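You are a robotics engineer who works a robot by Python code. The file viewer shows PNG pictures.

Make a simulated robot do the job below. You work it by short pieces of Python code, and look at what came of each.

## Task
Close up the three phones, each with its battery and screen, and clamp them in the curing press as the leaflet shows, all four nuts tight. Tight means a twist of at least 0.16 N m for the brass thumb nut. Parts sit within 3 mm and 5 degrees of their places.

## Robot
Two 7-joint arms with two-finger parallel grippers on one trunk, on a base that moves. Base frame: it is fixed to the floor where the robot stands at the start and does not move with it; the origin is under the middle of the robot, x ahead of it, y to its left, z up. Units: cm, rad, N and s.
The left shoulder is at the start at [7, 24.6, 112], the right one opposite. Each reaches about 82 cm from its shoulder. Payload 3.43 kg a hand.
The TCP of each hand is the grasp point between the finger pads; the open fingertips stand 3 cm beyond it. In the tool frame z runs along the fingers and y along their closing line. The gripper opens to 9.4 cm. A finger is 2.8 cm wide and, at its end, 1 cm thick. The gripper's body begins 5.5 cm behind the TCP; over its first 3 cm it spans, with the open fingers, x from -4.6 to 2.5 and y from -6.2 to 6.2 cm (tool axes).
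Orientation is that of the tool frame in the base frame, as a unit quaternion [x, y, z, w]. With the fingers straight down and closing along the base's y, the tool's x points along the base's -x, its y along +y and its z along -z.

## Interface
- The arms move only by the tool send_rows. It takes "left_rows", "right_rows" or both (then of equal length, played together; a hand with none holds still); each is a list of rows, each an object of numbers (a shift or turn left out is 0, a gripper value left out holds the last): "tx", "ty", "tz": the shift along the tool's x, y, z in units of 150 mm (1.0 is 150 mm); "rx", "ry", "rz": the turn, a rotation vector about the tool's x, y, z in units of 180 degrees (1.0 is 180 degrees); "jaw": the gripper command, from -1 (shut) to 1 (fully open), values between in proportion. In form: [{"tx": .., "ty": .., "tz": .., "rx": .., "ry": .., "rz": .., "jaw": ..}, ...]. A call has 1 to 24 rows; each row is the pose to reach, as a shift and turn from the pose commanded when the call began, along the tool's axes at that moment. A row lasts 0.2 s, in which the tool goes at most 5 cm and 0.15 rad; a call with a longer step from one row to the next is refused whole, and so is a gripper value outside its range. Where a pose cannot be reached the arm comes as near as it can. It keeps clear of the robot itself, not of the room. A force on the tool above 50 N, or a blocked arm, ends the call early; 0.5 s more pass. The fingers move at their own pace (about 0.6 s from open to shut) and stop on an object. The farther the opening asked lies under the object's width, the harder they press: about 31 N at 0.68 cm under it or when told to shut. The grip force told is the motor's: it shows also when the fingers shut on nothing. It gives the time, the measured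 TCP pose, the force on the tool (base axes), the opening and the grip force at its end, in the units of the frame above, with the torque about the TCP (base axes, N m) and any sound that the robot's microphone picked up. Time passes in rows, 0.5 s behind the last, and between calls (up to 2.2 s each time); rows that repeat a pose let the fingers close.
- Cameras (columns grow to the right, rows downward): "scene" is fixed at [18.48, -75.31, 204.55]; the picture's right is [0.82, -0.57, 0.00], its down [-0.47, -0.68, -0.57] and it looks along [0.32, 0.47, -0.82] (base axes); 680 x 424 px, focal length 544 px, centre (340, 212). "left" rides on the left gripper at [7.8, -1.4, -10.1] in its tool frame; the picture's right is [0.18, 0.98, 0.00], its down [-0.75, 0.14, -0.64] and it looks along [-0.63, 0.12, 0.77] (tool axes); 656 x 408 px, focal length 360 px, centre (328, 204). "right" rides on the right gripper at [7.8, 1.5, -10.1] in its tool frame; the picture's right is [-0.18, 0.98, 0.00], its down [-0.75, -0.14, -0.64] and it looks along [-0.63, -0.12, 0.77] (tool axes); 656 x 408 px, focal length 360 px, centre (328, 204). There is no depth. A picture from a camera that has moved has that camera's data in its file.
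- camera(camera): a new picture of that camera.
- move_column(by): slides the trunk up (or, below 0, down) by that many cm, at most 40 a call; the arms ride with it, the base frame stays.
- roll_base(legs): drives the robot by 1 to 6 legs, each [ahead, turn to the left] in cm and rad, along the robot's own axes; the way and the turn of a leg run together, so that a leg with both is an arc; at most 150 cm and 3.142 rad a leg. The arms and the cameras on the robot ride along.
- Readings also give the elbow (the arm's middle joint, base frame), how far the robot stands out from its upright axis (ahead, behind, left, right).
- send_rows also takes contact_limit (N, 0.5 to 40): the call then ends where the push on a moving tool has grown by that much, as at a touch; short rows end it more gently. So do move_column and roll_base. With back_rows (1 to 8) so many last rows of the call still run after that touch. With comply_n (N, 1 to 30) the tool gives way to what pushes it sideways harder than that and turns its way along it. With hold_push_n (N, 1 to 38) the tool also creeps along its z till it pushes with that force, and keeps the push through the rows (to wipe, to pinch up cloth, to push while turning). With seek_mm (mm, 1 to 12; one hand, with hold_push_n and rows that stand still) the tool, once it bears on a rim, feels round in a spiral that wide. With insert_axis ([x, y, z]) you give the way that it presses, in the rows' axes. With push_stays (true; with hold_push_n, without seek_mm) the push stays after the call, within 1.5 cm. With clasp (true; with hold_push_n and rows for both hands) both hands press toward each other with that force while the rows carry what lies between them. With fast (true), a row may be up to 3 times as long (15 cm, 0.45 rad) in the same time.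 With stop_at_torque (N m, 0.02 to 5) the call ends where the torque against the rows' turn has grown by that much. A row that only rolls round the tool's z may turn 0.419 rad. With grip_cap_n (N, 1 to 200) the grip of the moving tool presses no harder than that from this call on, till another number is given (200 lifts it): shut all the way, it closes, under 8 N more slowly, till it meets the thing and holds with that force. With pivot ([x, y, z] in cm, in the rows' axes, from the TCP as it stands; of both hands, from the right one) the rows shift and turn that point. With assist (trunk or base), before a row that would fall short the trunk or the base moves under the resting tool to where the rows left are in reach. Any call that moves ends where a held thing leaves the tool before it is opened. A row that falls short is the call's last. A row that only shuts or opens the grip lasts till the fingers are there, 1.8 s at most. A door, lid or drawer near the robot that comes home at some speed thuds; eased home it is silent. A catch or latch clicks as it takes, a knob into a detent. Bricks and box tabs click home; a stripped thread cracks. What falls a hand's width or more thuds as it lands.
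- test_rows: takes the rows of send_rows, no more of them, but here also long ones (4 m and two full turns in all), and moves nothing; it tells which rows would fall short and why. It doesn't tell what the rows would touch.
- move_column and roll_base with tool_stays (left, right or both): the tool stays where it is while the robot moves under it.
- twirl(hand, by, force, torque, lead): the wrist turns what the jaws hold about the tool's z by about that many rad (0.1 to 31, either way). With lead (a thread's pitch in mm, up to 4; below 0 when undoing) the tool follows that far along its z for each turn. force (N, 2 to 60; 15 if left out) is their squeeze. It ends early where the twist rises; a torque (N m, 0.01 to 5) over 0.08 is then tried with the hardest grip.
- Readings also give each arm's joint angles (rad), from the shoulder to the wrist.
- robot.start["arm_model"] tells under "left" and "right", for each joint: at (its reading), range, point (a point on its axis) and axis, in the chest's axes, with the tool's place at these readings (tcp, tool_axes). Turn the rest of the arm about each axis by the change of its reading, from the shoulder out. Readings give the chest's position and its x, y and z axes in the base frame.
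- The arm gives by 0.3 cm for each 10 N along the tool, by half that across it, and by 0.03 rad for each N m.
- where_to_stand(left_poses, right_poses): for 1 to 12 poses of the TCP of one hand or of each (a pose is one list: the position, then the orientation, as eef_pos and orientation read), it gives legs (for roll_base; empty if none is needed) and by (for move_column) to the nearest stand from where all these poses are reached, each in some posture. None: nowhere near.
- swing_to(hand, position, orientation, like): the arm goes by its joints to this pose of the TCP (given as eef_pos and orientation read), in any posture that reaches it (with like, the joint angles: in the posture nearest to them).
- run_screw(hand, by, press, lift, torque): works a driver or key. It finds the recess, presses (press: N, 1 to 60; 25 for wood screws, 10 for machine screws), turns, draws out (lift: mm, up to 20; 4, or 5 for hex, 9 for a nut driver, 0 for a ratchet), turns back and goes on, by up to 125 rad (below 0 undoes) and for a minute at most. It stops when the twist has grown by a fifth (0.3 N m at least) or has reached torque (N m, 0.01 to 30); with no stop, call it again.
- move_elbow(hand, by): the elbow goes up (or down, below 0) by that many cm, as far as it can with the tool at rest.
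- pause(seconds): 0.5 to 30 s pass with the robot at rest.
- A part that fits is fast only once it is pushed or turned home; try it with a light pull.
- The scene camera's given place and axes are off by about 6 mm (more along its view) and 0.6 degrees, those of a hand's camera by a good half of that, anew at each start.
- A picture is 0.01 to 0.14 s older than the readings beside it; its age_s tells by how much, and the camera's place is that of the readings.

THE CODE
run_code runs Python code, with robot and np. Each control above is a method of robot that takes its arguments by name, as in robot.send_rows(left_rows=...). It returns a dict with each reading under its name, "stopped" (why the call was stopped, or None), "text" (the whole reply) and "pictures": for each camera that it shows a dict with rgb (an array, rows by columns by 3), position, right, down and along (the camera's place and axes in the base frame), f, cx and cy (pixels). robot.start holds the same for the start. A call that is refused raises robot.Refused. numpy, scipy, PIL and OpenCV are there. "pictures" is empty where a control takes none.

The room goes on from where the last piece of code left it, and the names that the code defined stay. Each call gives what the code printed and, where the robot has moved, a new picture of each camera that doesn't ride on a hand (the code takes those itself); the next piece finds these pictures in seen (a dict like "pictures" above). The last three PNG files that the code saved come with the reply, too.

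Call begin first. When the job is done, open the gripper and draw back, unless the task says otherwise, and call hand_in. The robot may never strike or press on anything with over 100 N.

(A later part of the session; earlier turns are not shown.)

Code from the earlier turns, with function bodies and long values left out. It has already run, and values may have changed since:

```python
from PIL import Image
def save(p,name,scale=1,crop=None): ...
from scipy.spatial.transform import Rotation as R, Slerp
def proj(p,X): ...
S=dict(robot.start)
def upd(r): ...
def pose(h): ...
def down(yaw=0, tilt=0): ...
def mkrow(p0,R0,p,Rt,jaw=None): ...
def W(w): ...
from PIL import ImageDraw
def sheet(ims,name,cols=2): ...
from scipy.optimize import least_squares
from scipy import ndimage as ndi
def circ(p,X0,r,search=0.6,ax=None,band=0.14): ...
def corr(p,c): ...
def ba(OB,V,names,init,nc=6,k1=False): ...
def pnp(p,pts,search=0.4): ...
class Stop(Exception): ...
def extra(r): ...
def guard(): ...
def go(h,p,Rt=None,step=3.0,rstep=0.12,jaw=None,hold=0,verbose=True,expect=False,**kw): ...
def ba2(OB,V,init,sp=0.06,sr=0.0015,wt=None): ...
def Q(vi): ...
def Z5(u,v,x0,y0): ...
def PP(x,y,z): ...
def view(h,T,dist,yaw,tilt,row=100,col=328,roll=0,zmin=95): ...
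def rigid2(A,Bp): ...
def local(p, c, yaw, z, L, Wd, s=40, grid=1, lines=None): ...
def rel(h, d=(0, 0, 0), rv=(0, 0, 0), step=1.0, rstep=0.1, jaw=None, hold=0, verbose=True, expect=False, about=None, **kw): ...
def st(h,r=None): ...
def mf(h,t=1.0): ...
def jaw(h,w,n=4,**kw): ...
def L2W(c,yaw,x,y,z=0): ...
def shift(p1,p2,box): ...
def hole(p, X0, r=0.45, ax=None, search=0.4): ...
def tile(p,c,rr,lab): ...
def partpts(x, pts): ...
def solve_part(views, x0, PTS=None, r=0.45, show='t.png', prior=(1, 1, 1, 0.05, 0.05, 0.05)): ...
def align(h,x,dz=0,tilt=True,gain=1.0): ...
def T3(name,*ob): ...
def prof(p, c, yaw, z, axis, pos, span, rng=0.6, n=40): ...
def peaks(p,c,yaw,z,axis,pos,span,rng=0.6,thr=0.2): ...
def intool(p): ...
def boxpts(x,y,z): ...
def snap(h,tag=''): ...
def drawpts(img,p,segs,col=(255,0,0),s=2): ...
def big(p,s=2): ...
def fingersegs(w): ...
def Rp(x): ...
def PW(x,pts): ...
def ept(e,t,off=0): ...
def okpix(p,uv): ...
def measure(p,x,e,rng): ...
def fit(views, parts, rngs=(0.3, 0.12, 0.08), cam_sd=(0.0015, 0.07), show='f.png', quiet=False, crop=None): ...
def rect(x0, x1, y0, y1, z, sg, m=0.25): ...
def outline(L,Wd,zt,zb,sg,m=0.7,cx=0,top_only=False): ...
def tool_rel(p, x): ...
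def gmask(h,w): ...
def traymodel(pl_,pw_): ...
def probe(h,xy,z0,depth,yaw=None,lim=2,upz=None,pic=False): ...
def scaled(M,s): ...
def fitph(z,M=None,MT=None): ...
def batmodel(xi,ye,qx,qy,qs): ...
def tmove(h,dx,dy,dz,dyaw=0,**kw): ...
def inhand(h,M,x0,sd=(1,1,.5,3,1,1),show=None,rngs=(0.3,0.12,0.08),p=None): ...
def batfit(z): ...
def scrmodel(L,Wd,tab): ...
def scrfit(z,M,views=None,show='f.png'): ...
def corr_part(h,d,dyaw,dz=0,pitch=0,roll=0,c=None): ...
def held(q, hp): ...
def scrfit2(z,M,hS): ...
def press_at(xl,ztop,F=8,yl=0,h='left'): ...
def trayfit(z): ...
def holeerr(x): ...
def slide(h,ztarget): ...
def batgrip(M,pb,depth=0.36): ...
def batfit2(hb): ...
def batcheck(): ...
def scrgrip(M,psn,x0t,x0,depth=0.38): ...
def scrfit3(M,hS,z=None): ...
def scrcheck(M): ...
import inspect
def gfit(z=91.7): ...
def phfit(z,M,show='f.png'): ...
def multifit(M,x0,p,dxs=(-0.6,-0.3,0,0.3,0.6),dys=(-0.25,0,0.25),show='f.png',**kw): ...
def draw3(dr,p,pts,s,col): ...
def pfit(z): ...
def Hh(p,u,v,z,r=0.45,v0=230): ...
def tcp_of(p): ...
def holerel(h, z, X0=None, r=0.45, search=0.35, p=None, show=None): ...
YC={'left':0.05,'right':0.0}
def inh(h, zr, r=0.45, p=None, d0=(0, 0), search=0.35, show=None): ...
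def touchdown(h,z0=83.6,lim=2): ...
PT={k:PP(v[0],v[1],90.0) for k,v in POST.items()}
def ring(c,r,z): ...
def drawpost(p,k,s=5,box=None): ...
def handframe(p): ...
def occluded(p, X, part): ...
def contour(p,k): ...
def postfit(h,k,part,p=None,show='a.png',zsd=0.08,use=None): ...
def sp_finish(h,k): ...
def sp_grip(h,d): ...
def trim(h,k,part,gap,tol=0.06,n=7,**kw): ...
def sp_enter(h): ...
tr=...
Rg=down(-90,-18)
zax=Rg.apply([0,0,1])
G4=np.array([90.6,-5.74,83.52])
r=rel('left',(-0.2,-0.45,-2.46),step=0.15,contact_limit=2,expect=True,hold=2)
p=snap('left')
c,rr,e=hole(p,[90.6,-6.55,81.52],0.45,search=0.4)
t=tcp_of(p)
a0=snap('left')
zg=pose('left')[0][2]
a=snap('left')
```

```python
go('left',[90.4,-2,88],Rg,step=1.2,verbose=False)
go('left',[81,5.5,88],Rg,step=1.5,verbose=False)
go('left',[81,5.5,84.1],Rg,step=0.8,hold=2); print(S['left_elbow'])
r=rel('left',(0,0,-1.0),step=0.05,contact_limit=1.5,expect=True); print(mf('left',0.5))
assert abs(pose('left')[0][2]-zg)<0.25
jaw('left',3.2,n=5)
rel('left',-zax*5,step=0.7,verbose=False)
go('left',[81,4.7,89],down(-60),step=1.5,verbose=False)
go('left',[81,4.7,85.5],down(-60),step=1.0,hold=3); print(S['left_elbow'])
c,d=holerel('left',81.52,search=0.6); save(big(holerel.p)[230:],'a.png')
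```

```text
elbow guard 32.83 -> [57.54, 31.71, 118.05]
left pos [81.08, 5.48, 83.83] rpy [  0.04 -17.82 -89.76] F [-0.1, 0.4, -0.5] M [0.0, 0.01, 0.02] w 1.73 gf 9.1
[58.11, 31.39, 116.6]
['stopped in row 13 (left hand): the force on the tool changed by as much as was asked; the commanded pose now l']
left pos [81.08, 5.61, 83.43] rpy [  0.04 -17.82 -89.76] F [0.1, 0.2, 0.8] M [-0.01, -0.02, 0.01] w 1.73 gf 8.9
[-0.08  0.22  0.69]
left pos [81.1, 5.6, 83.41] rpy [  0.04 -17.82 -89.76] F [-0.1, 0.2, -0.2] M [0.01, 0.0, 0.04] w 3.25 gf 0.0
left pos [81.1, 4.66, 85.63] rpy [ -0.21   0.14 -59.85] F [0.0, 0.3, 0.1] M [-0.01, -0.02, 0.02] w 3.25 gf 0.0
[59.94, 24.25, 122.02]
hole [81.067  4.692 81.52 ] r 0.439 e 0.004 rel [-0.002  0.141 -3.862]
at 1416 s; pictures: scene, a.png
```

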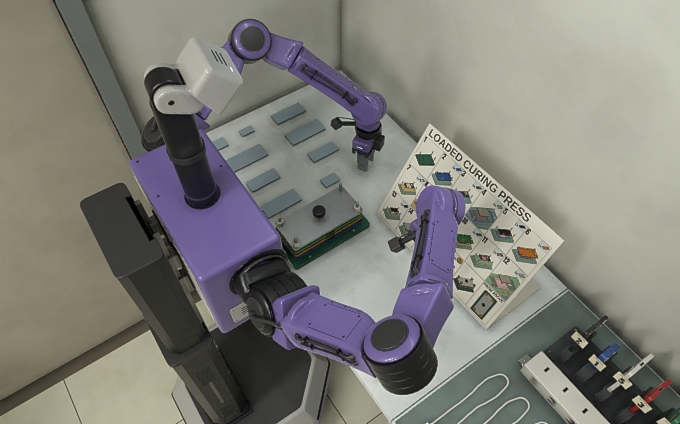

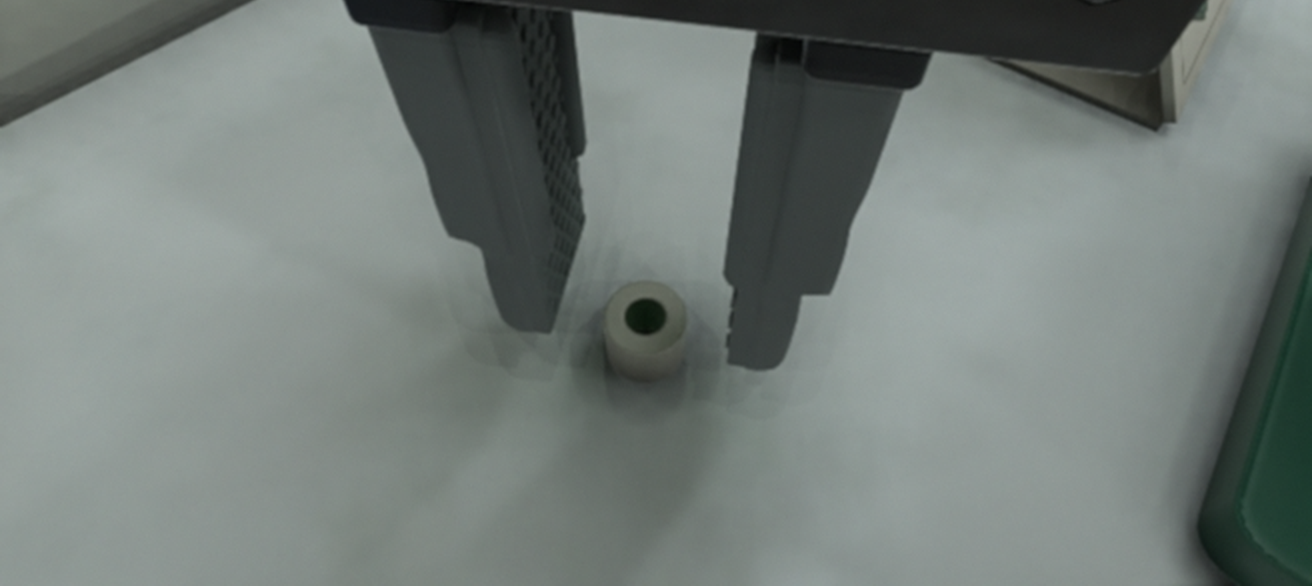

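```python
YC['left']=0.075
part=sp_grip('left',d)
go('left',[81,4.7,97],down(-30),step=2,verbose=False)
r=upd(robot.roll_base(legs=[[-14,0]])); print(extra(r),S['robot x, y, heading']); st('left'); st('right'); print(S['left_elbow'])
go('left',[PT['FL'][0]-part[0][0],PT['FL'][1]-part[0][1],96],down(0),step=2,hold=1,verbose=False); print(S['left_elbow'])
go('left',[PT['FL'][0]-part[0][0],PT['FL'][1]-part[0][1],93.7],down(0),step=0.5,hold=3,contact_limit=2)
off,_=postfit('left','FL',part,use=['FL','FR'])
```

```text
['stopped in row 18 (left hand): the force on the tool changed by as much as was asked; the commanded pose now l']
touch [81.02, 4.62, 82.91] [-0.44  0.4   0.54]
in hand [ 0.152  0.081 -1.56 ] r 0.447 e 0.006
left pos [81.07, 4.59, 82.91] rpy [  0.14   0.21 -59.75] F [-1.2, -0.3, 0.8] M [0.0, 0.03, 0.02] w 1.66 gf 8.7
in hand [ 0.128  0.06  -1.56 ] r 0.45 e 0.05
['stops so far: 3, the hardest at 57 N'] [12.77, -7.32, -0.007]
left pos [67.15, 4.58, 96.89] rpy [ -0.17   0.19 -30.27] F [-0.2, -0.3, 0.1] M [-0.01, 0.02, -0.04] w 1.66 gf 9.0
right pos [53.48, -36.15, 100.01] rpy [0.11 0.23 0.  ] F [0.2, 0.2, 0.4] M [-0.01, 0.02, -0.02] w 3.02 gf 0.1
[41.96, 22.97, 129.04]
[42.77, 15.85, 128.86]
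left pos [67.84, -1.9, 93.74] rpy [-0.   -0.23  0.11] F [0.3, 0.6, 0.0] M [0.0, 0.0, -0.01] w 1.66 gf 8.4
shift [ 0.02  0.21 -0.  ] score 0.26 n 90 post in hand [ 0.02  0.21 -3.61] part bottom - post top [ 0.112 -0.15   0.652]
at 1435 s; pictures: scene, a.png
```

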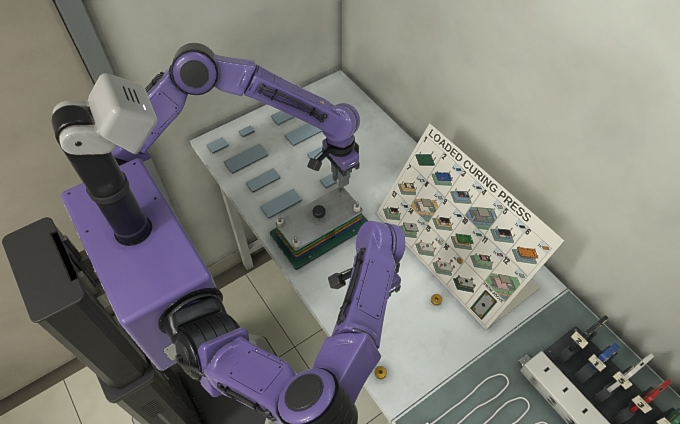

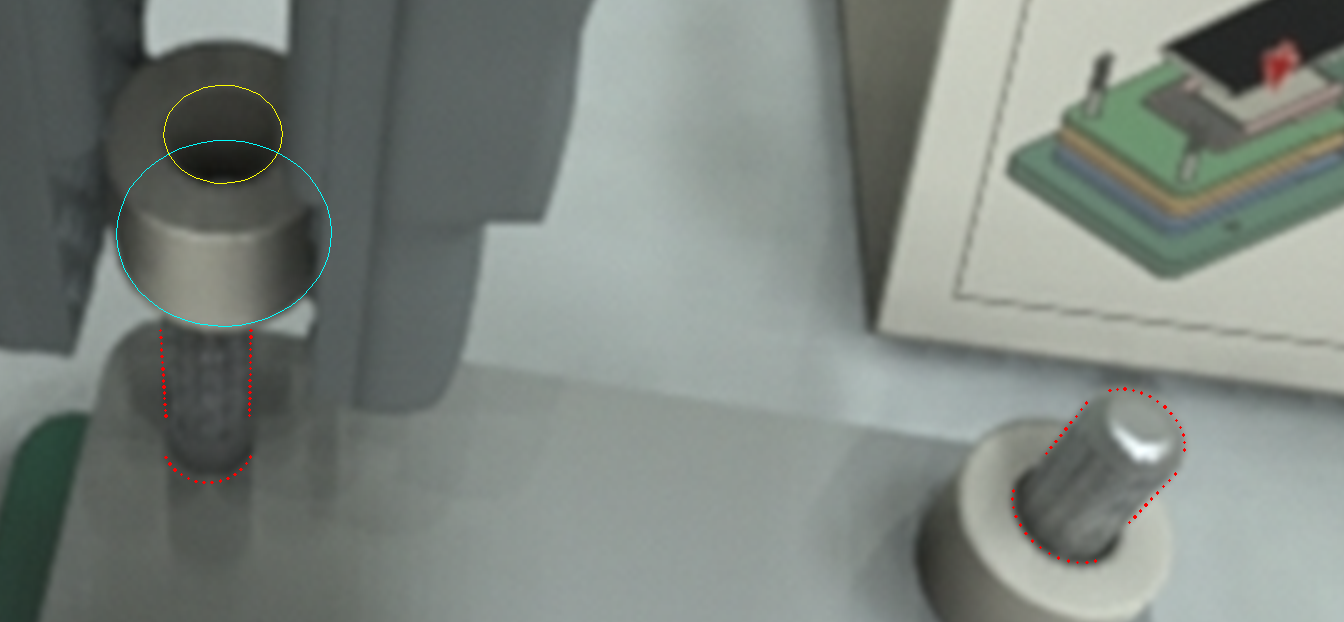

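```python
part=((0.11,0.085,-1.56),0.88,1.4)
off=trim('left','FL',part,0.3,use=['FL','FR'],tol=0.06)
assert np.hypot(*off[:2])<0.09
sp_enter('left')
a=sp_finish('left','FL'); save(big(a)[230:],'b.png')
```

```text
shift [ 0.02  0.22 -0.  ] score 0.23 n 89 post in hand [ 0.02  0.22 -3.61] part bottom - post top [ 0.094 -0.135  0.652]
shift [0.06 0.23 0.08] score 0.18 n 85 post in hand [ 0.06  0.19 -3.27] part bottom - post top [ 0.048 -0.106  0.307]
shift [ 0.17  0.12 -0.15] score 0.17 n 86 post in hand [ 0.13  0.1  -3.47] part bottom - post top [-0.024 -0.01   0.505]
shift [-0.13  0.34  0.02] score 0.23 n 82 post in hand [-0.14  0.26 -3.07] part bottom - post top [ 0.253 -0.176  0.108]
shift [0.09 0.15 0.07] score 0.26 n 70 post in hand [ 0.19  0.04 -3.19] part bottom - post top [-0.075  0.041  0.231]
shift [0.08 0.16 0.1 ] score 0.27 n 68 post in hand [ 0.19  0.05 -3.15] part bottom - post top [-0.078  0.032  0.189]
shift [-0.05 -0.04 -0.11] score 0.3 n 65 post in hand [ 0.22 -0.13 -3.38] part bottom - post top [-0.11   0.217  0.423]
shift [ 0.11  0.09 -0.18] score 0.2 n 84 post in hand [ 0.2   0.01 -3.54] part bottom - post top [-0.087  0.072  0.58 ]
Traceback (most recent call last):
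  File "code178", line 3, in <module>
    assert np.hypot(*off[:2])<0.09
           ^^^^^^^^^^^^^^^^^^^^^^^
AssertionError
at 1442 s; pictures: scene, a.png
```

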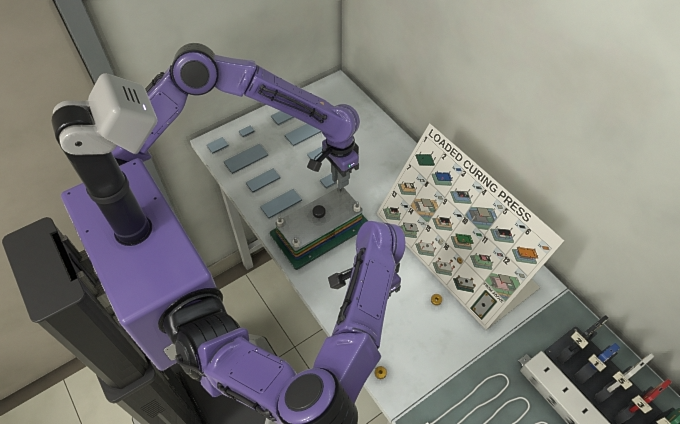

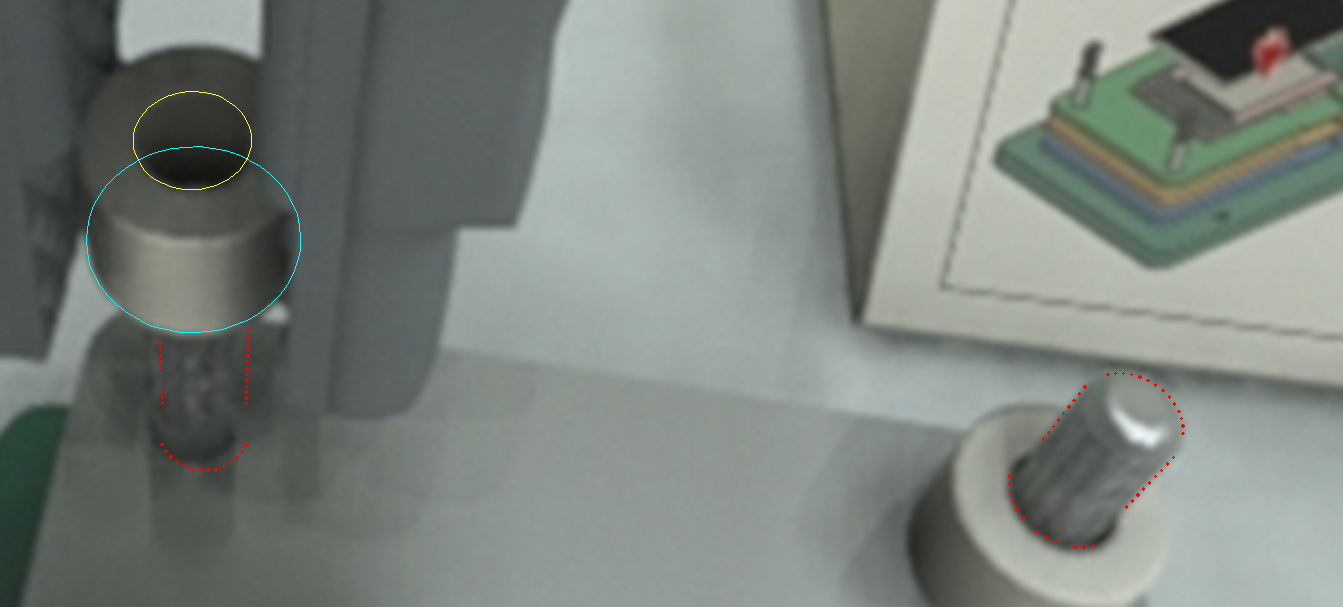

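```python
src=inspect.getsource(postfit).replace("*np.exp(-0.02*(D[:,2]/zsd)**2)","-0.012*((D[:,2]-z0)/zsd)**2").replace("zsd=0.08,use=None","zsd=0.06,use=None,z0=0.04")
exec(src)
p=snap('left')
off,_=postfit('left','FL',part,p=p,use=['FL','FR'],zsd=0.04)
im=big(p,8); u,v=proj(p,[*PT['FL'][:2],89]); x,y=int((655.5-u)*8),int((407.5-v)*8)
cr=im[y-350:y+300,x-300:x+300].astype(float); lo,hi=np.percentile(cr,[2,75]); save(np.clip((cr-lo)/(hi-lo)*255,0,255).astype(np.uint8),'b.png',1.5)
```

```text
shift [-0.04  0.21  0.05] score 0.18 n 84 post in hand [ 0.05  0.13 -3.31] part bottom - post top [ 0.063 -0.048  0.35 ]
at 1442 s; pictures: a.png, b.png
```

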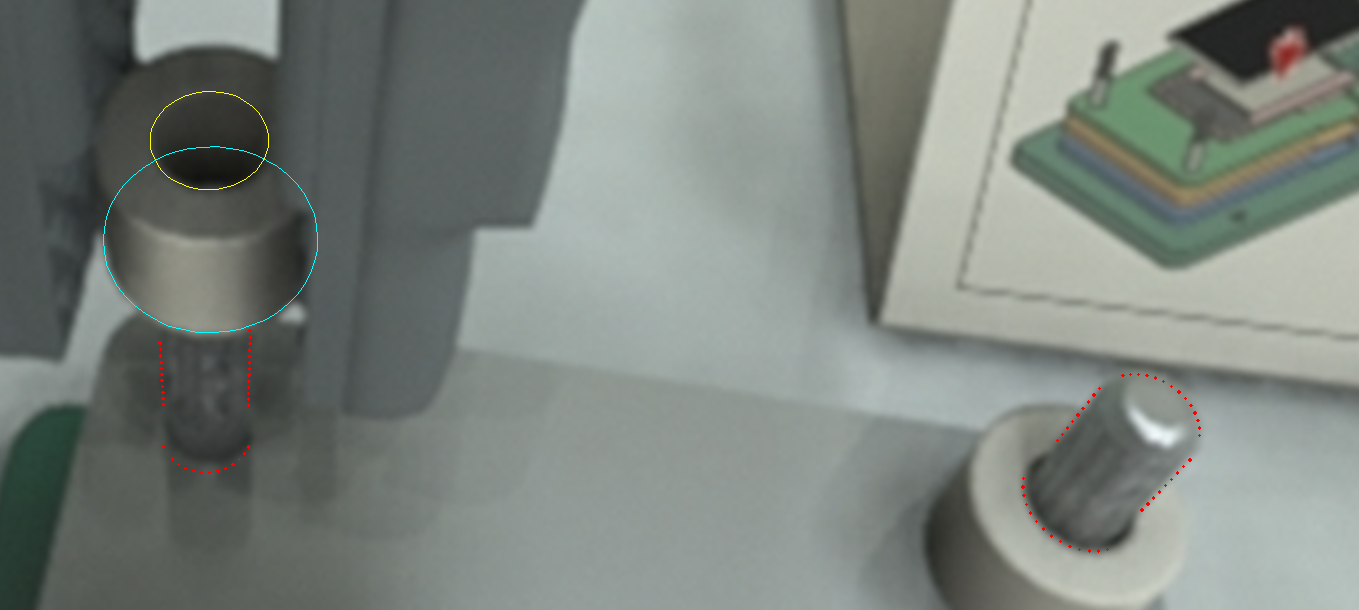

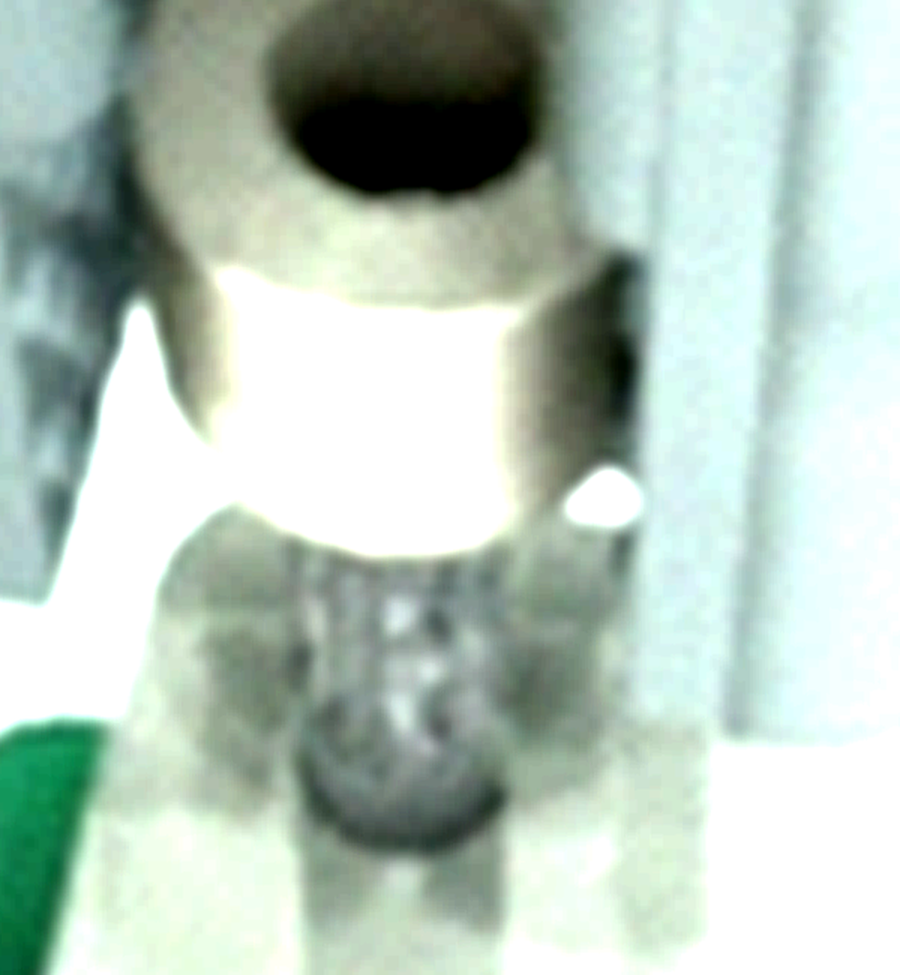

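```python
sp_enter('left')
a=sp_finish('left','FL'); save(big(a)[230:],'b.png')
```

```text
['stopped in row 12 (left hand): the force on the tool changed by as much as was asked; the commanded pose now l']
left pos [67.82, -1.95, 92.85] rpy [-0.   -0.23  0.11] F [0.5, 0.5, 0.0] M [0.01, -0.02, 0.01] w 1.65 gf 8.4
[0.47 0.29 0.38]
Traceback (most recent call last):
  File "code180", line 1, in <module>
    sp_enter('left')
    ~~~~~~~~^^^^^^^^
  File "code169", line 3, in sp_enter
    assert pose(h)[0][2]<92.4
           ^^^^^^^^^^^^^^^^^^
AssertionError
at 1445 s; pictures: scene
```

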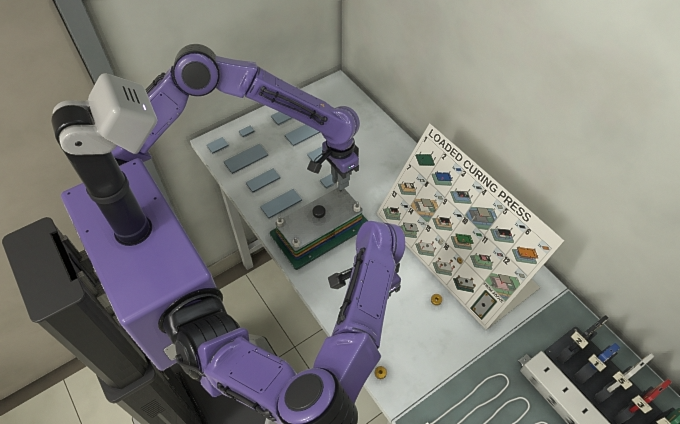

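```python
off,_=postfit('left','FL',part,use=['FL','FR'],zsd=0.04)
rel('left',(0.03,0.02,0),hold=2); print(mf('left',0.7))
r=rel('left',(0,0,-1.0),step=0.05,contact_limit=2.5,expect=True); print(mf('left',0.5))
save(big(snap('left'),3)[450:1100,650:1350],'b.png')
```

```text
shift [0.07 0.17 0.03] score 0.26 n 74 post in hand [ 0.06  0.19 -2.71] part bottom - post top [ 0.047 -0.103 -0.253]
left pos [67.8, -1.85, 92.91] rpy [-0.   -0.23  0.11] F [0.2, 0.3, 0.0] M [-0.02, 0.01, 0.01] w 1.65 gf 8.7
[0.08 0.14 0.26]
['stopped in row 6 (left hand): the force on the tool changed by as much as was asked; the commanded pose now li']
left pos [67.8, -1.73, 92.8] rpy [-0.   -0.23  0.11] F [0.7, 0.8, 0.0] M [0.01, 0.01, -0.01] w 1.65 gf 8.5
[ 0.41  0.72 -0.72]
at 1449 s; pictures: scene, a.png, b.png
```

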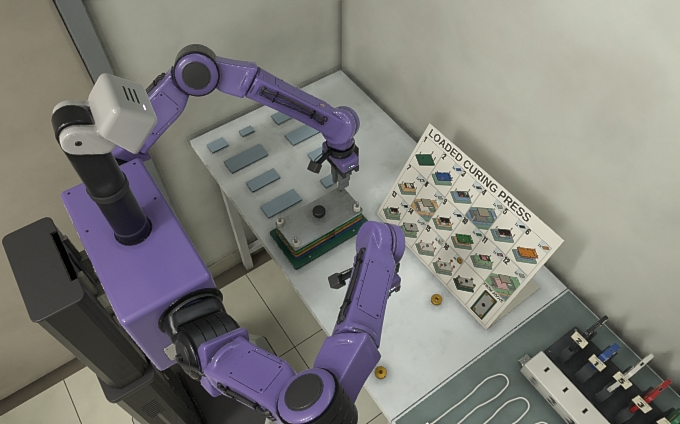

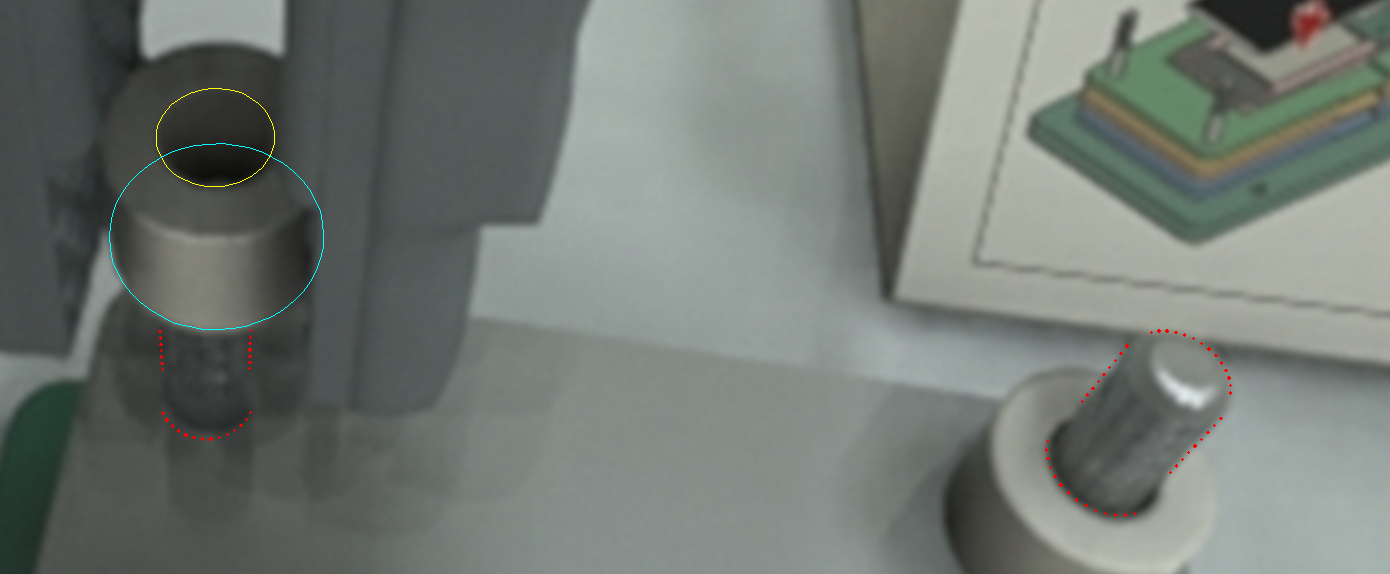

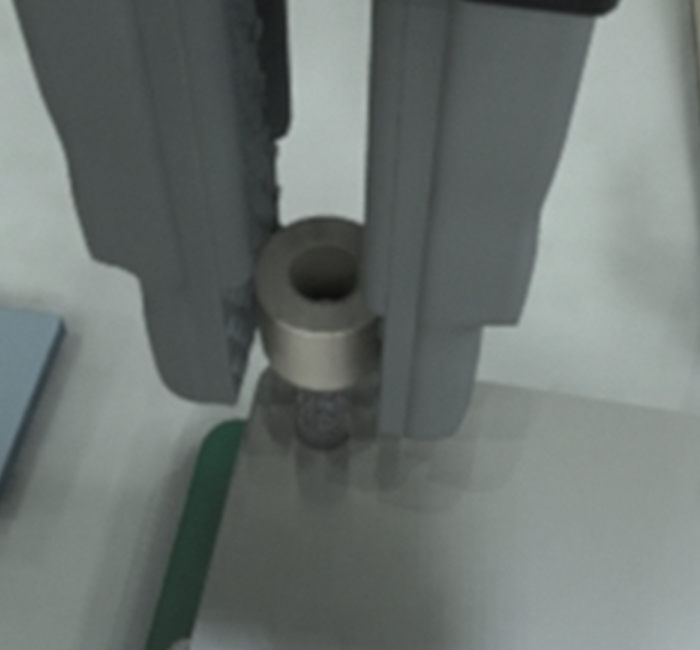

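```python
rel('left',(0.03,0.05,0),hold=2); print(mf('left',0.7))
r=rel('left',(0,0,-1.0),step=0.05,contact_limit=3.5,expect=True); print(mf('left',0.5))
save(big(snap('left'),3)[450:1100,650:1350],'b.png')
```

```text
left pos [67.81, -1.73, 92.82] rpy [-0.   -0.23  0.11] F [-0.1, 0.9, -0.5] M [0.1, 0.05, 0.01] w 1.65 gf 8.7
[0.09 1.   0.27]
left pos [67.9, -1.82, 91.74] rpy [-0.   -0.23  0.11] F [0.5, -0.7, 0.4] M [0.01, 0.0, -0.01] w 1.65 gf 8.4
[ 0.02 -0.12  0.15]
at 1456 s; pictures: scene, b.png
```

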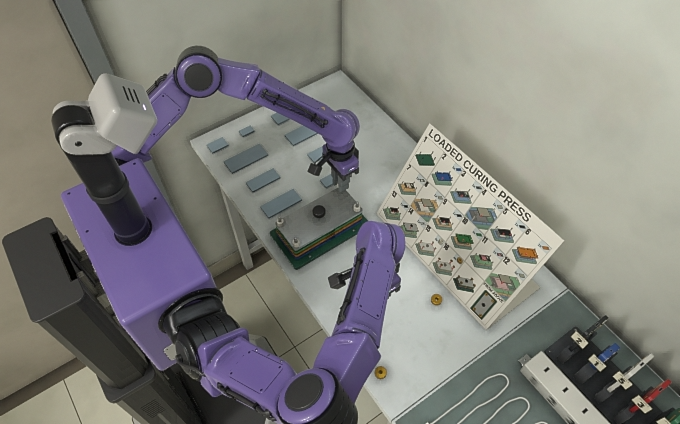

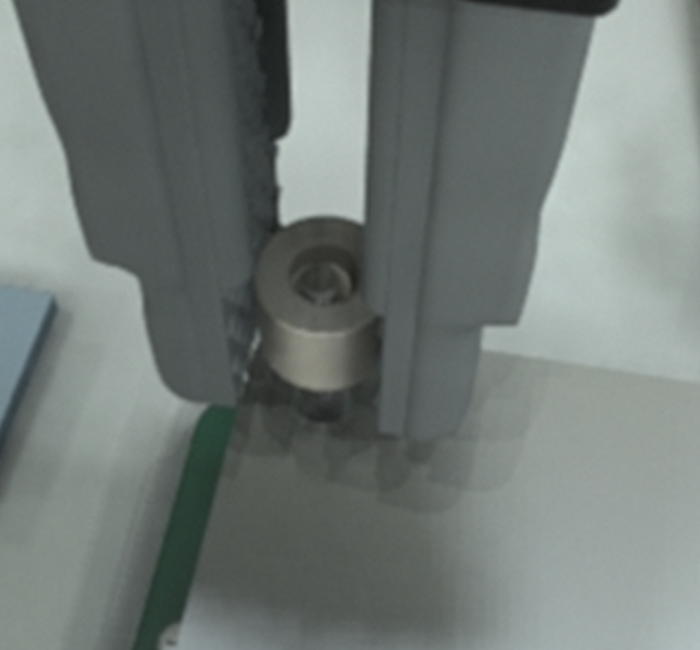

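```python
a=sp_finish('left','FL'); save(big(a)[230:],'b.png')
go('left',[66,8,101],down(0),step=2,jaw=1,verbose=False)
go('left',[62,22,101],down(0),step=2.5); print(S['left_elbow'])
NUT={'n1':np.array([48.92,-33.08]),'n2':np.array([49.2,-40.88]),'n3':np.array([48.72,-46.39]),'n4':np.array([70.98,-39.4])}
go('right',[70.9,-39.4,92],down(0),step=2.5,jaw=W(4.2),verbose=False)
go('right',[70.9,-39.4,85.0],down(0),step=1.2,hold=3)
c,d=holerel('right',81.08,r=0.45); save(big(holerel.p,3)[450:1150,500:1500],'a.png')
```

```text
['stopped in row 18 (left hand): the force on the tool changed by as much as was asked; the commanded pose now l']
left pos [67.82, -1.75, 89.82] rpy [-0.   -0.11  0.11] F [0.4, -0.6, -0.1] M [-0.01, 0.03, 0.01] w 1.65 gf 9.0
[0.35 0.33 0.97]
left pos [67.83, -1.77, 89.82] rpy [-0.   -0.11  0.11] F [-1.1, -0.9, -0.5] M [0.01, 0.01, 0.02] w 2.93 gf 0.1
left pos [67.7, -1.85, 95.36] rpy [-0.   -0.23  0.11] F [-0.8, -0.8, -0.1] M [0.03, 0.0, -0.01] w 2.93 gf 0.0
left pos [62.13, 21.95, 100.99] rpy [ 0.11  0.11 -0.34] F [0.2, -0.4, -0.6] M [0.03, -0.01, -0.03] w 9.38 gf 0.0
[32.43, 31.87, 132.49]
right pos [70.92, -39.88, 84.91] rpy [-0.11 -0.23  0.  ] F [-0.4, -0.7, 0.9] M [0.02, 0.01, -0.01] w 4.25 gf 0.0
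hole [ 71.173 -39.369  81.08 ] r 0.444 e 0.026 rel [ 0.204  0.436 -3.839]
at 1476 s; pictures: scene, b.png, a.png
```

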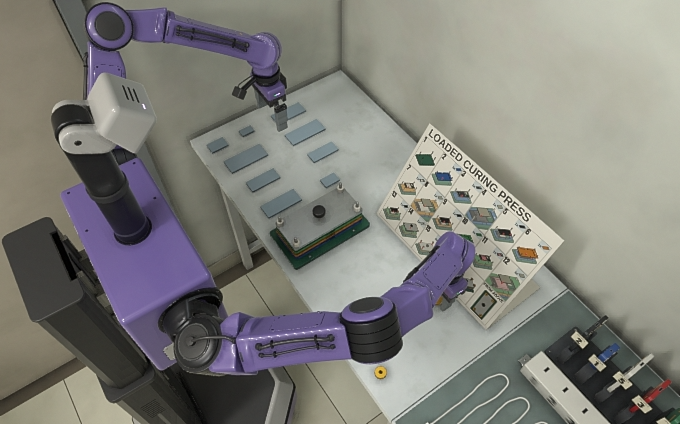

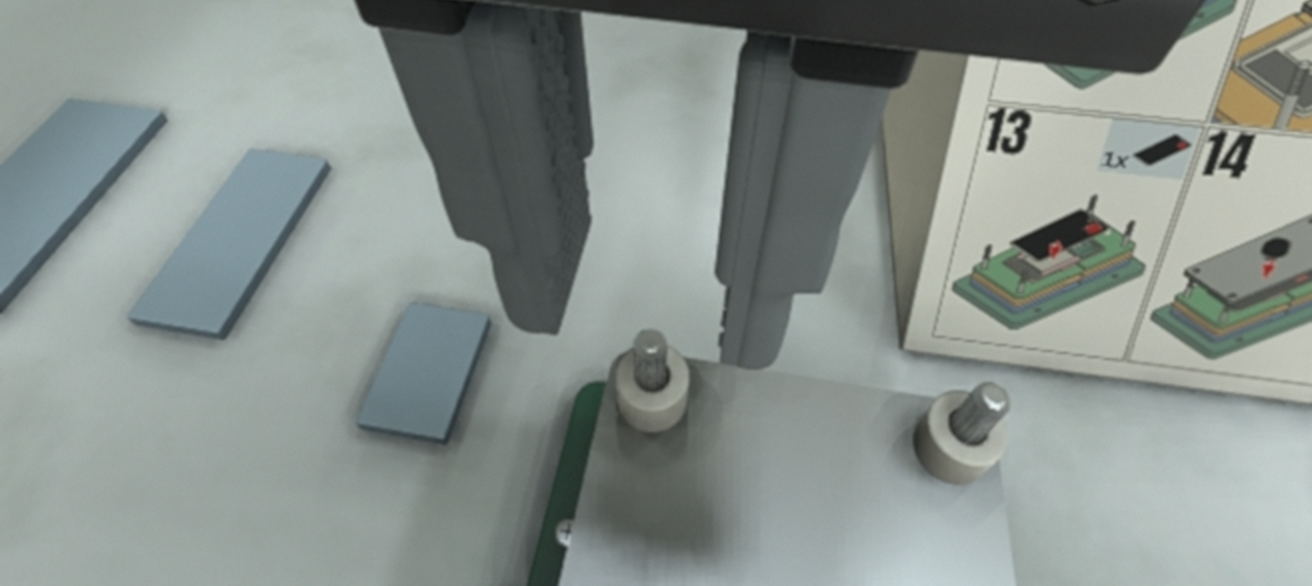

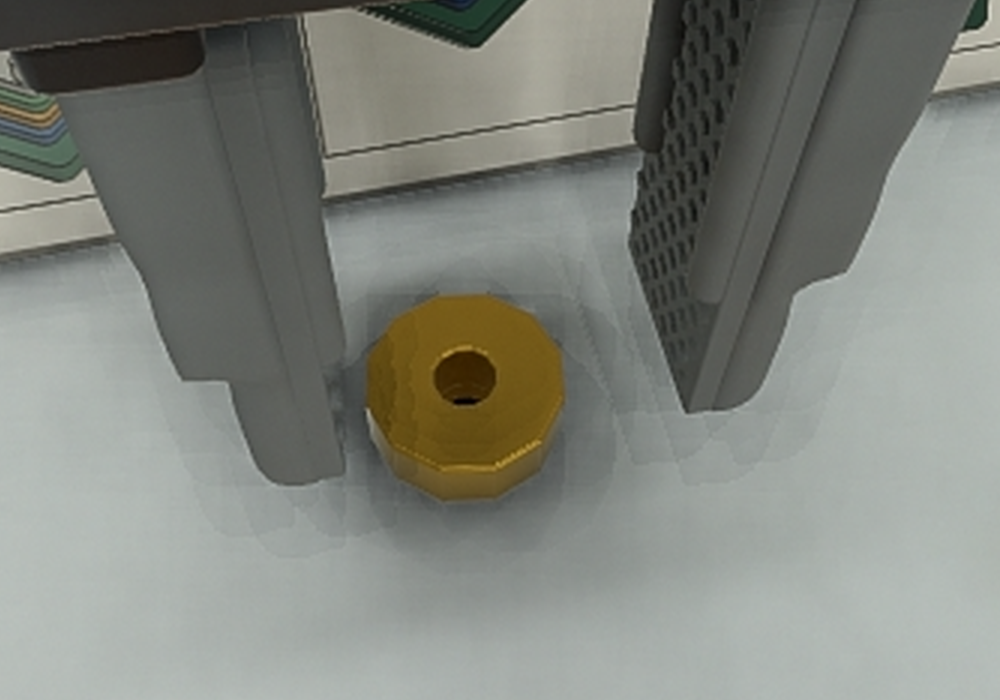

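```python
def handpic(p):
    q=dict(intool(p)); Rd=down(0); q['position']=Rd.apply(q['position'])
    for k in('right','down','along'): q[k]=Rd.apply(q[k])
    return q
from scipy.spatial import ConvexHull
def nutverts(x):
    cx,cy,zt,phi,Rr,H=x[:6]; a=np.radians(phi+15+30*np.arange(12)); V=np.c_[Rr*np.cos(a),Rr*np.sin(a),0*a]
    V=np.vstack([V,V-[0,0,H]])
    if len(x)>6: V=R.from_euler('xy',x[6:8],degrees=True).apply(V+[0,0,H/2])-[0,0,H/2]
    return V+[cx,cy,zt]
def brass(rgb):
    f=rgb.astype(float); return ndi.gaussian_filter((f[...,0]-f[...,2])/(f[...,0]+f[...,2]+10),0.5)
def nutfit(q,x0,sd,show='a.png',quiet=False,hole_r=0.45):
    # silhouette of the brass prism and its hole; x = cx,cy,ztop,phi,R,H
    B=brass(q['rgb']); x0=np.array(x0,float); u0,v0=proj(q,x0[:3]-[0,0,0.5]); sd=np.array(sd,float)
    import cv2
    s=4; u1,v1=int(max(u0-70,0)),int(max(v0-70,0)); sub=B[v1:v1+140,u1:u1+140]; sub=cv2.resize(sub,None,fx=s,fy=s,interpolation=cv2.INTER_CUBIC)
    thr=0.5*np.percentile(B[int(v0)-18:int(v0)+18,int(u0)-18:int(u0)+18],50); m=ndi.binary_fill_holes(sub>thr); lab,_=ndi.label(m); m=lab==lab[int((v0-v1)*s),int((u0-u1)*s)]
    cs=max(cv2.findContours(m.astype(np.uint8),cv2.RETR_EXTERNAL,cv2.CHAIN_APPROX_NONE)[0],key=len)[::6,0,:]; pts=(cs+0.5)/s-0.5+[u1,v1]
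    def dist(x):
        hl=ConvexHull(proj(q,nutverts(x))); return (pts@hl.equations[:,:2].T+hl.equations[:,2]).max(1)
    best=None
    for ph in (0,10,-10):
        xx=x0.copy(); xx[3]+=ph
        r_=least_squares(lambda x:np.r_[dist(x)/0.4,(x-x0)/sd],xx,loss='cauchy',f_scale=1.0,x_scale=np.minimum(sd,[1,1,1,10,1,1,5,5][:len(sd)]))
        if best is None or r_.cost<best.cost: best=r_
    x=best.x; x[3]=(x[3]+15)%30-15; e=dist(x); c,rr,eh=hole(q,x[:3],hole_r,search=0.08)
    if not quiet: print('nut',np.round(x,3),'inl',np.mean(np.abs(e)<0.6).round(2),'| hole',np.round(c[:2],3),round(rr,3),round(eh,3))
    if show:
        S_=7; I=Image.fromarray(big(q,S_)); dr=ImageDraw.Draw(I); V=nutverts(x)
        draw3(dr,q,np.vstack([V[:12],V[:1]]),S_,'red'); draw3(dr,q,np.vstack([V[12:],V[12:13]]),S_,'cyan'); draw3(dr,q,ring(x,hole_r,x[2]),S_,'red')
        X,Y=(655.5-u0)*S_,(407.5-v0)*S_; I.crop((int(X-450),int(Y-380),int(X+450),int(Y+380))).save(show)
    return x
xn=nutfit(handpic(holerel.p),[d[0],d[1],d[2],0,1.4,1.0],[1,1,0.05,99,0.2,0.3],show='b.png')
tmove('right',xn[0],xn[1]-YC['right'],0,hold=2,verbose=False)
touchdown('right')
xn=nutfit(handpic(snap('right')),[0,0,-1.97,xn[3],1.4,1.0],[1,1,0.05,99,0.2,0.3])
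```

```text
nut [ 0.184  0.456 -3.839 -8.978  1.423  0.886] inl 0.73 | hole [0.198 0.453] 0.443 0.027
['stopped in row 20 (right hand): the force on the tool changed by as much as was asked; the commanded pose now ']
touch [71.14, -39.27, 83.03] [-0.36 -0.04  0.53]
nut [-0.059 -0.059 -1.97  -8.841  1.438  0.888] inl 0.74 | hole [-0.03  -0.067] 0.447 0.025
at 1483 s; pictures: scene, b.png, a.png
```

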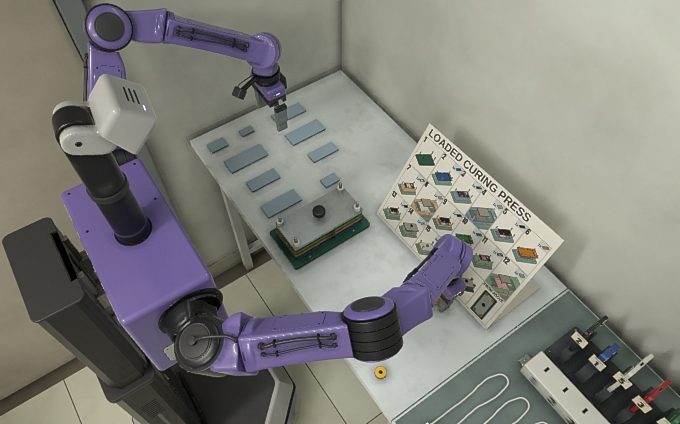

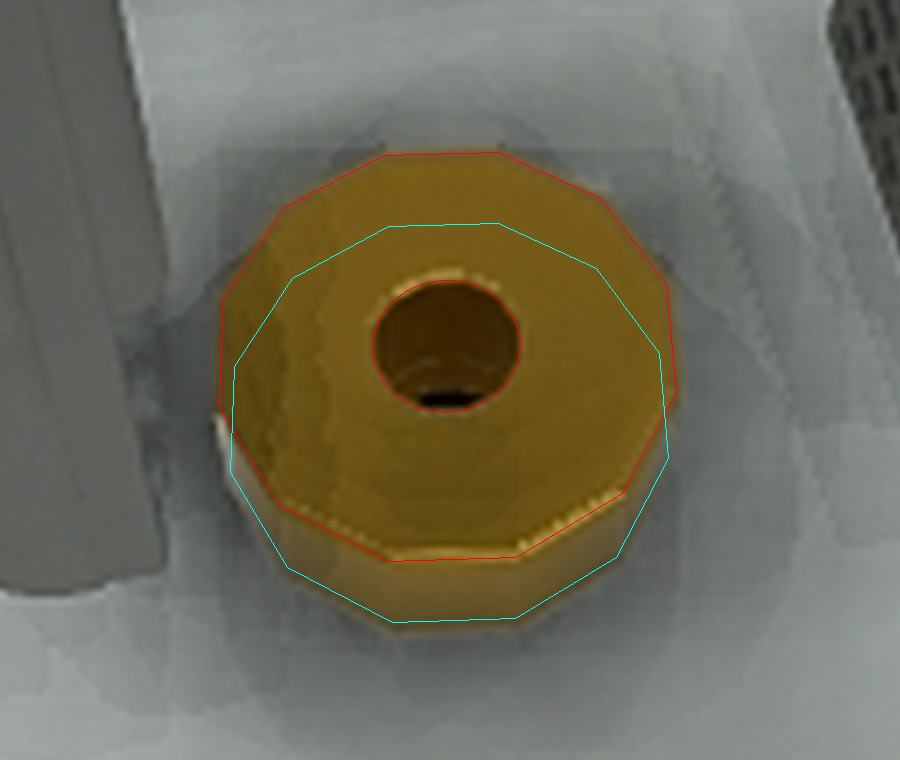

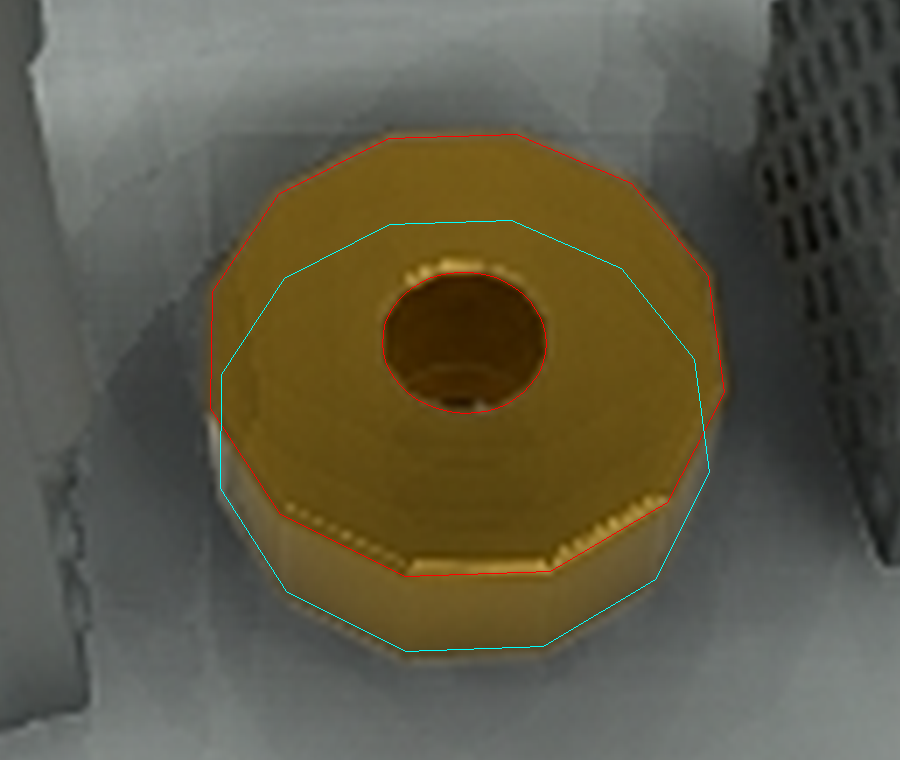

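```python
NSD=[1,1,0.001,99,0.02,0.06]
def nutc(h,zt,x0=None,show='a.png'):
    q=handpic(snap(h)); x=nutfit(q,[0,0,zt,0,1.44,0.93] if x0 is None else [x0[0],x0[1],zt,x0[3],1.44,0.93],NSD,show=show)
    c,rr,eh=hole(q,x[:3],0.45,search=0.08); x[:2]=(x[:2]+c[:2])/2; return x
def nut_grip(h,xn):
    for i in range(4):
        if abs(xn[0])<0.05 and abs(xn[1]-YC[h])<0.12 and abs(xn[3])<1.5: break
        rel(h,(0,0,0.3),verbose=False); tmove(h,xn[0]*0.7,(xn[1]-YC[h])*0.7,0,xn[3],hold=2,verbose=False); touchdown(h); xn=nutc(h,-1.97)
    jaw(h,0,n=8,grip_cap_n=15); assert 2.5<S[h+'_gripper_width']<3.0
    rel(h,(0,0,0.8),step=0.2,hold=1,verbose=False); x=nutc(h,-1.97,xn)
    return ((x[0],x[1],-1.97),1.44,1.0)
part=nut_grip('right',xn); print(part, mf('right',1))
```

```text
['stopped in row 11 (right hand): the force on the tool changed by as much as was asked; the commanded pose now ']
touch [71.16, -39.3, 82.98] [-0.43 -0.26  0.1 ]
nut [ 0.044 -0.068 -1.97  -0.284  1.432  0.92 ] inl 0.69 | hole [ 0.064 -0.062] 0.447 0.027
['stopped in row 10 (right hand): the force on the tool changed by as much as was asked; the commanded pose now ']
touch [71.14, -39.26, 82.86] [-0.19 -0.08  0.9 ]
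nut [-0.011 -0.062 -1.97   1.133  1.425  0.955] inl 0.68 | hole [ 0.006 -0.054] 0.452 0.025
right pos [71.14, -39.26, 82.86] rpy [-0.12  0.1  -9.4 ] F [-0.8, 1.1, -0.2] M [0.04, 0.0, -0.03] w 2.63 gf 15.3
nut [ 0.011 -0.076 -1.97  -0.35   1.403  1.021] inl 0.54 | hole [ 0.02  -0.007] 0.467 0.046
((np.float64(0.015451215251354917), np.float64(-0.041514338830031514), -1.97), 1.44, 1.0) [-0.01  0.14 -0.51]
at 1496 s; pictures: scene, a.png
```

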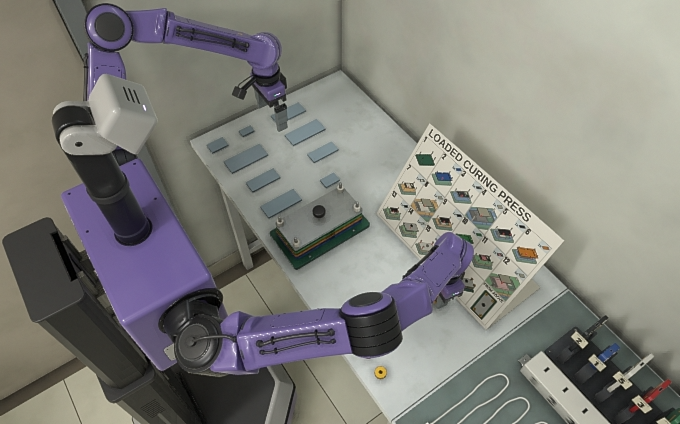

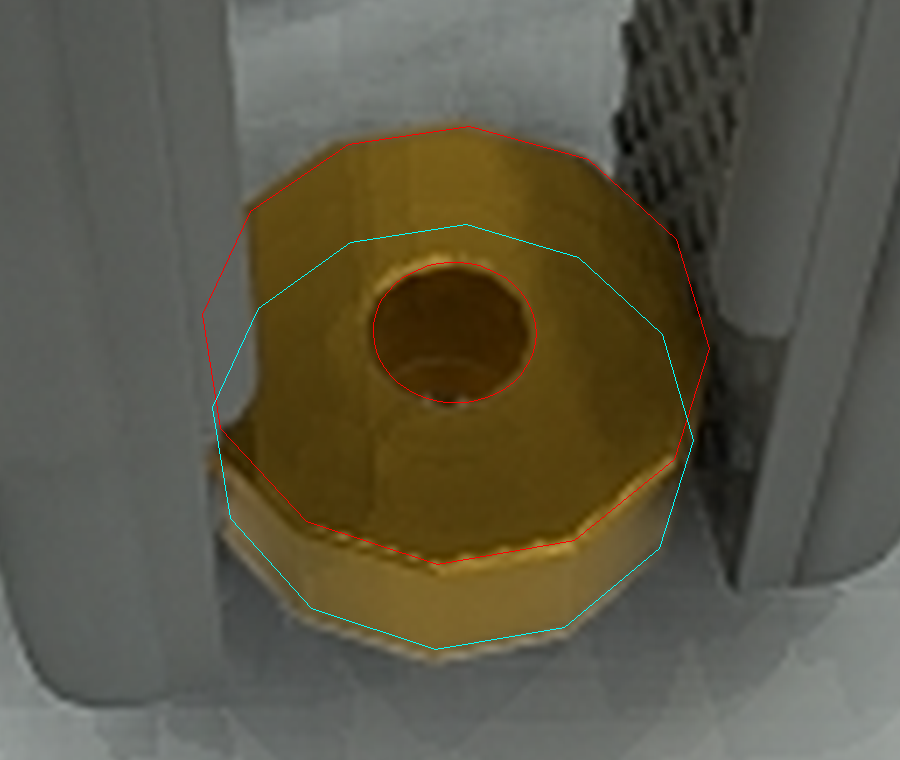

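```python
part=((0.01,0.0,-1.97),1.44,1.0)
go('right',[70,-39,90],down(-5),step=2,verbose=False)
go('right',[68,-32,97],down(0),step=2,verbose=False)
go('right',[PT['FR'][0],PT['FR'][1],97.5],down(0),step=2.5,hold=3)
off,_=postfit('right','FR',part,use=['FL','FR'],show='b.png')
go('right',[PT['FR'][0],PT['FR'][1],93.7],down(0),step=0.5,hold=3,contact_limit=2)
off,_=postfit('right','FR',part,use=['FL','FR'])
save(big(snap('right'),3)[450:1200,300:1400],'f.png')
print([l for l in robot.pause(seconds=0.5)['text'].split('\n') if 'allow' in l or 'joint' in l])
```

```text
right pos [68.08, -9.54, 97.42] rpy [ 0.23  0.23 -0.11] F [-0.1, -0.6, 0.2] M [0.0, 0.01, -0.04] w 2.63 gf 15.1
shift [-0.13  0.12  0.02] score 0.59 n 92 post in hand [-0.08  0.12 -7.6 ] part bottom - post top [ 0.112 -0.137  4.632]
right pos [67.87, -9.36, 93.67] rpy [-0.11 -0.34 -0.23] F [-0.6, -0.3, -1.4] M [-0.03, 0.02, 0.0] w 2.63 gf 15.3
shift [-0.05  0.15  0.07] score 0.61 n 46 post in hand [-0.09 -0.03 -3.63] part bottom - post top [0.094 0.033 0.659]
['left_joint angles: [2.721, 0.571, 0.26, 1.798, -0.328, -1.328, 0.75]', 'right_joint angles: [2.11, 0.03, 0.812, 1.269, -0.38, -1.368, 1.23]']
at 1505 s; pictures: scene, b.png, a.png, f.png
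```

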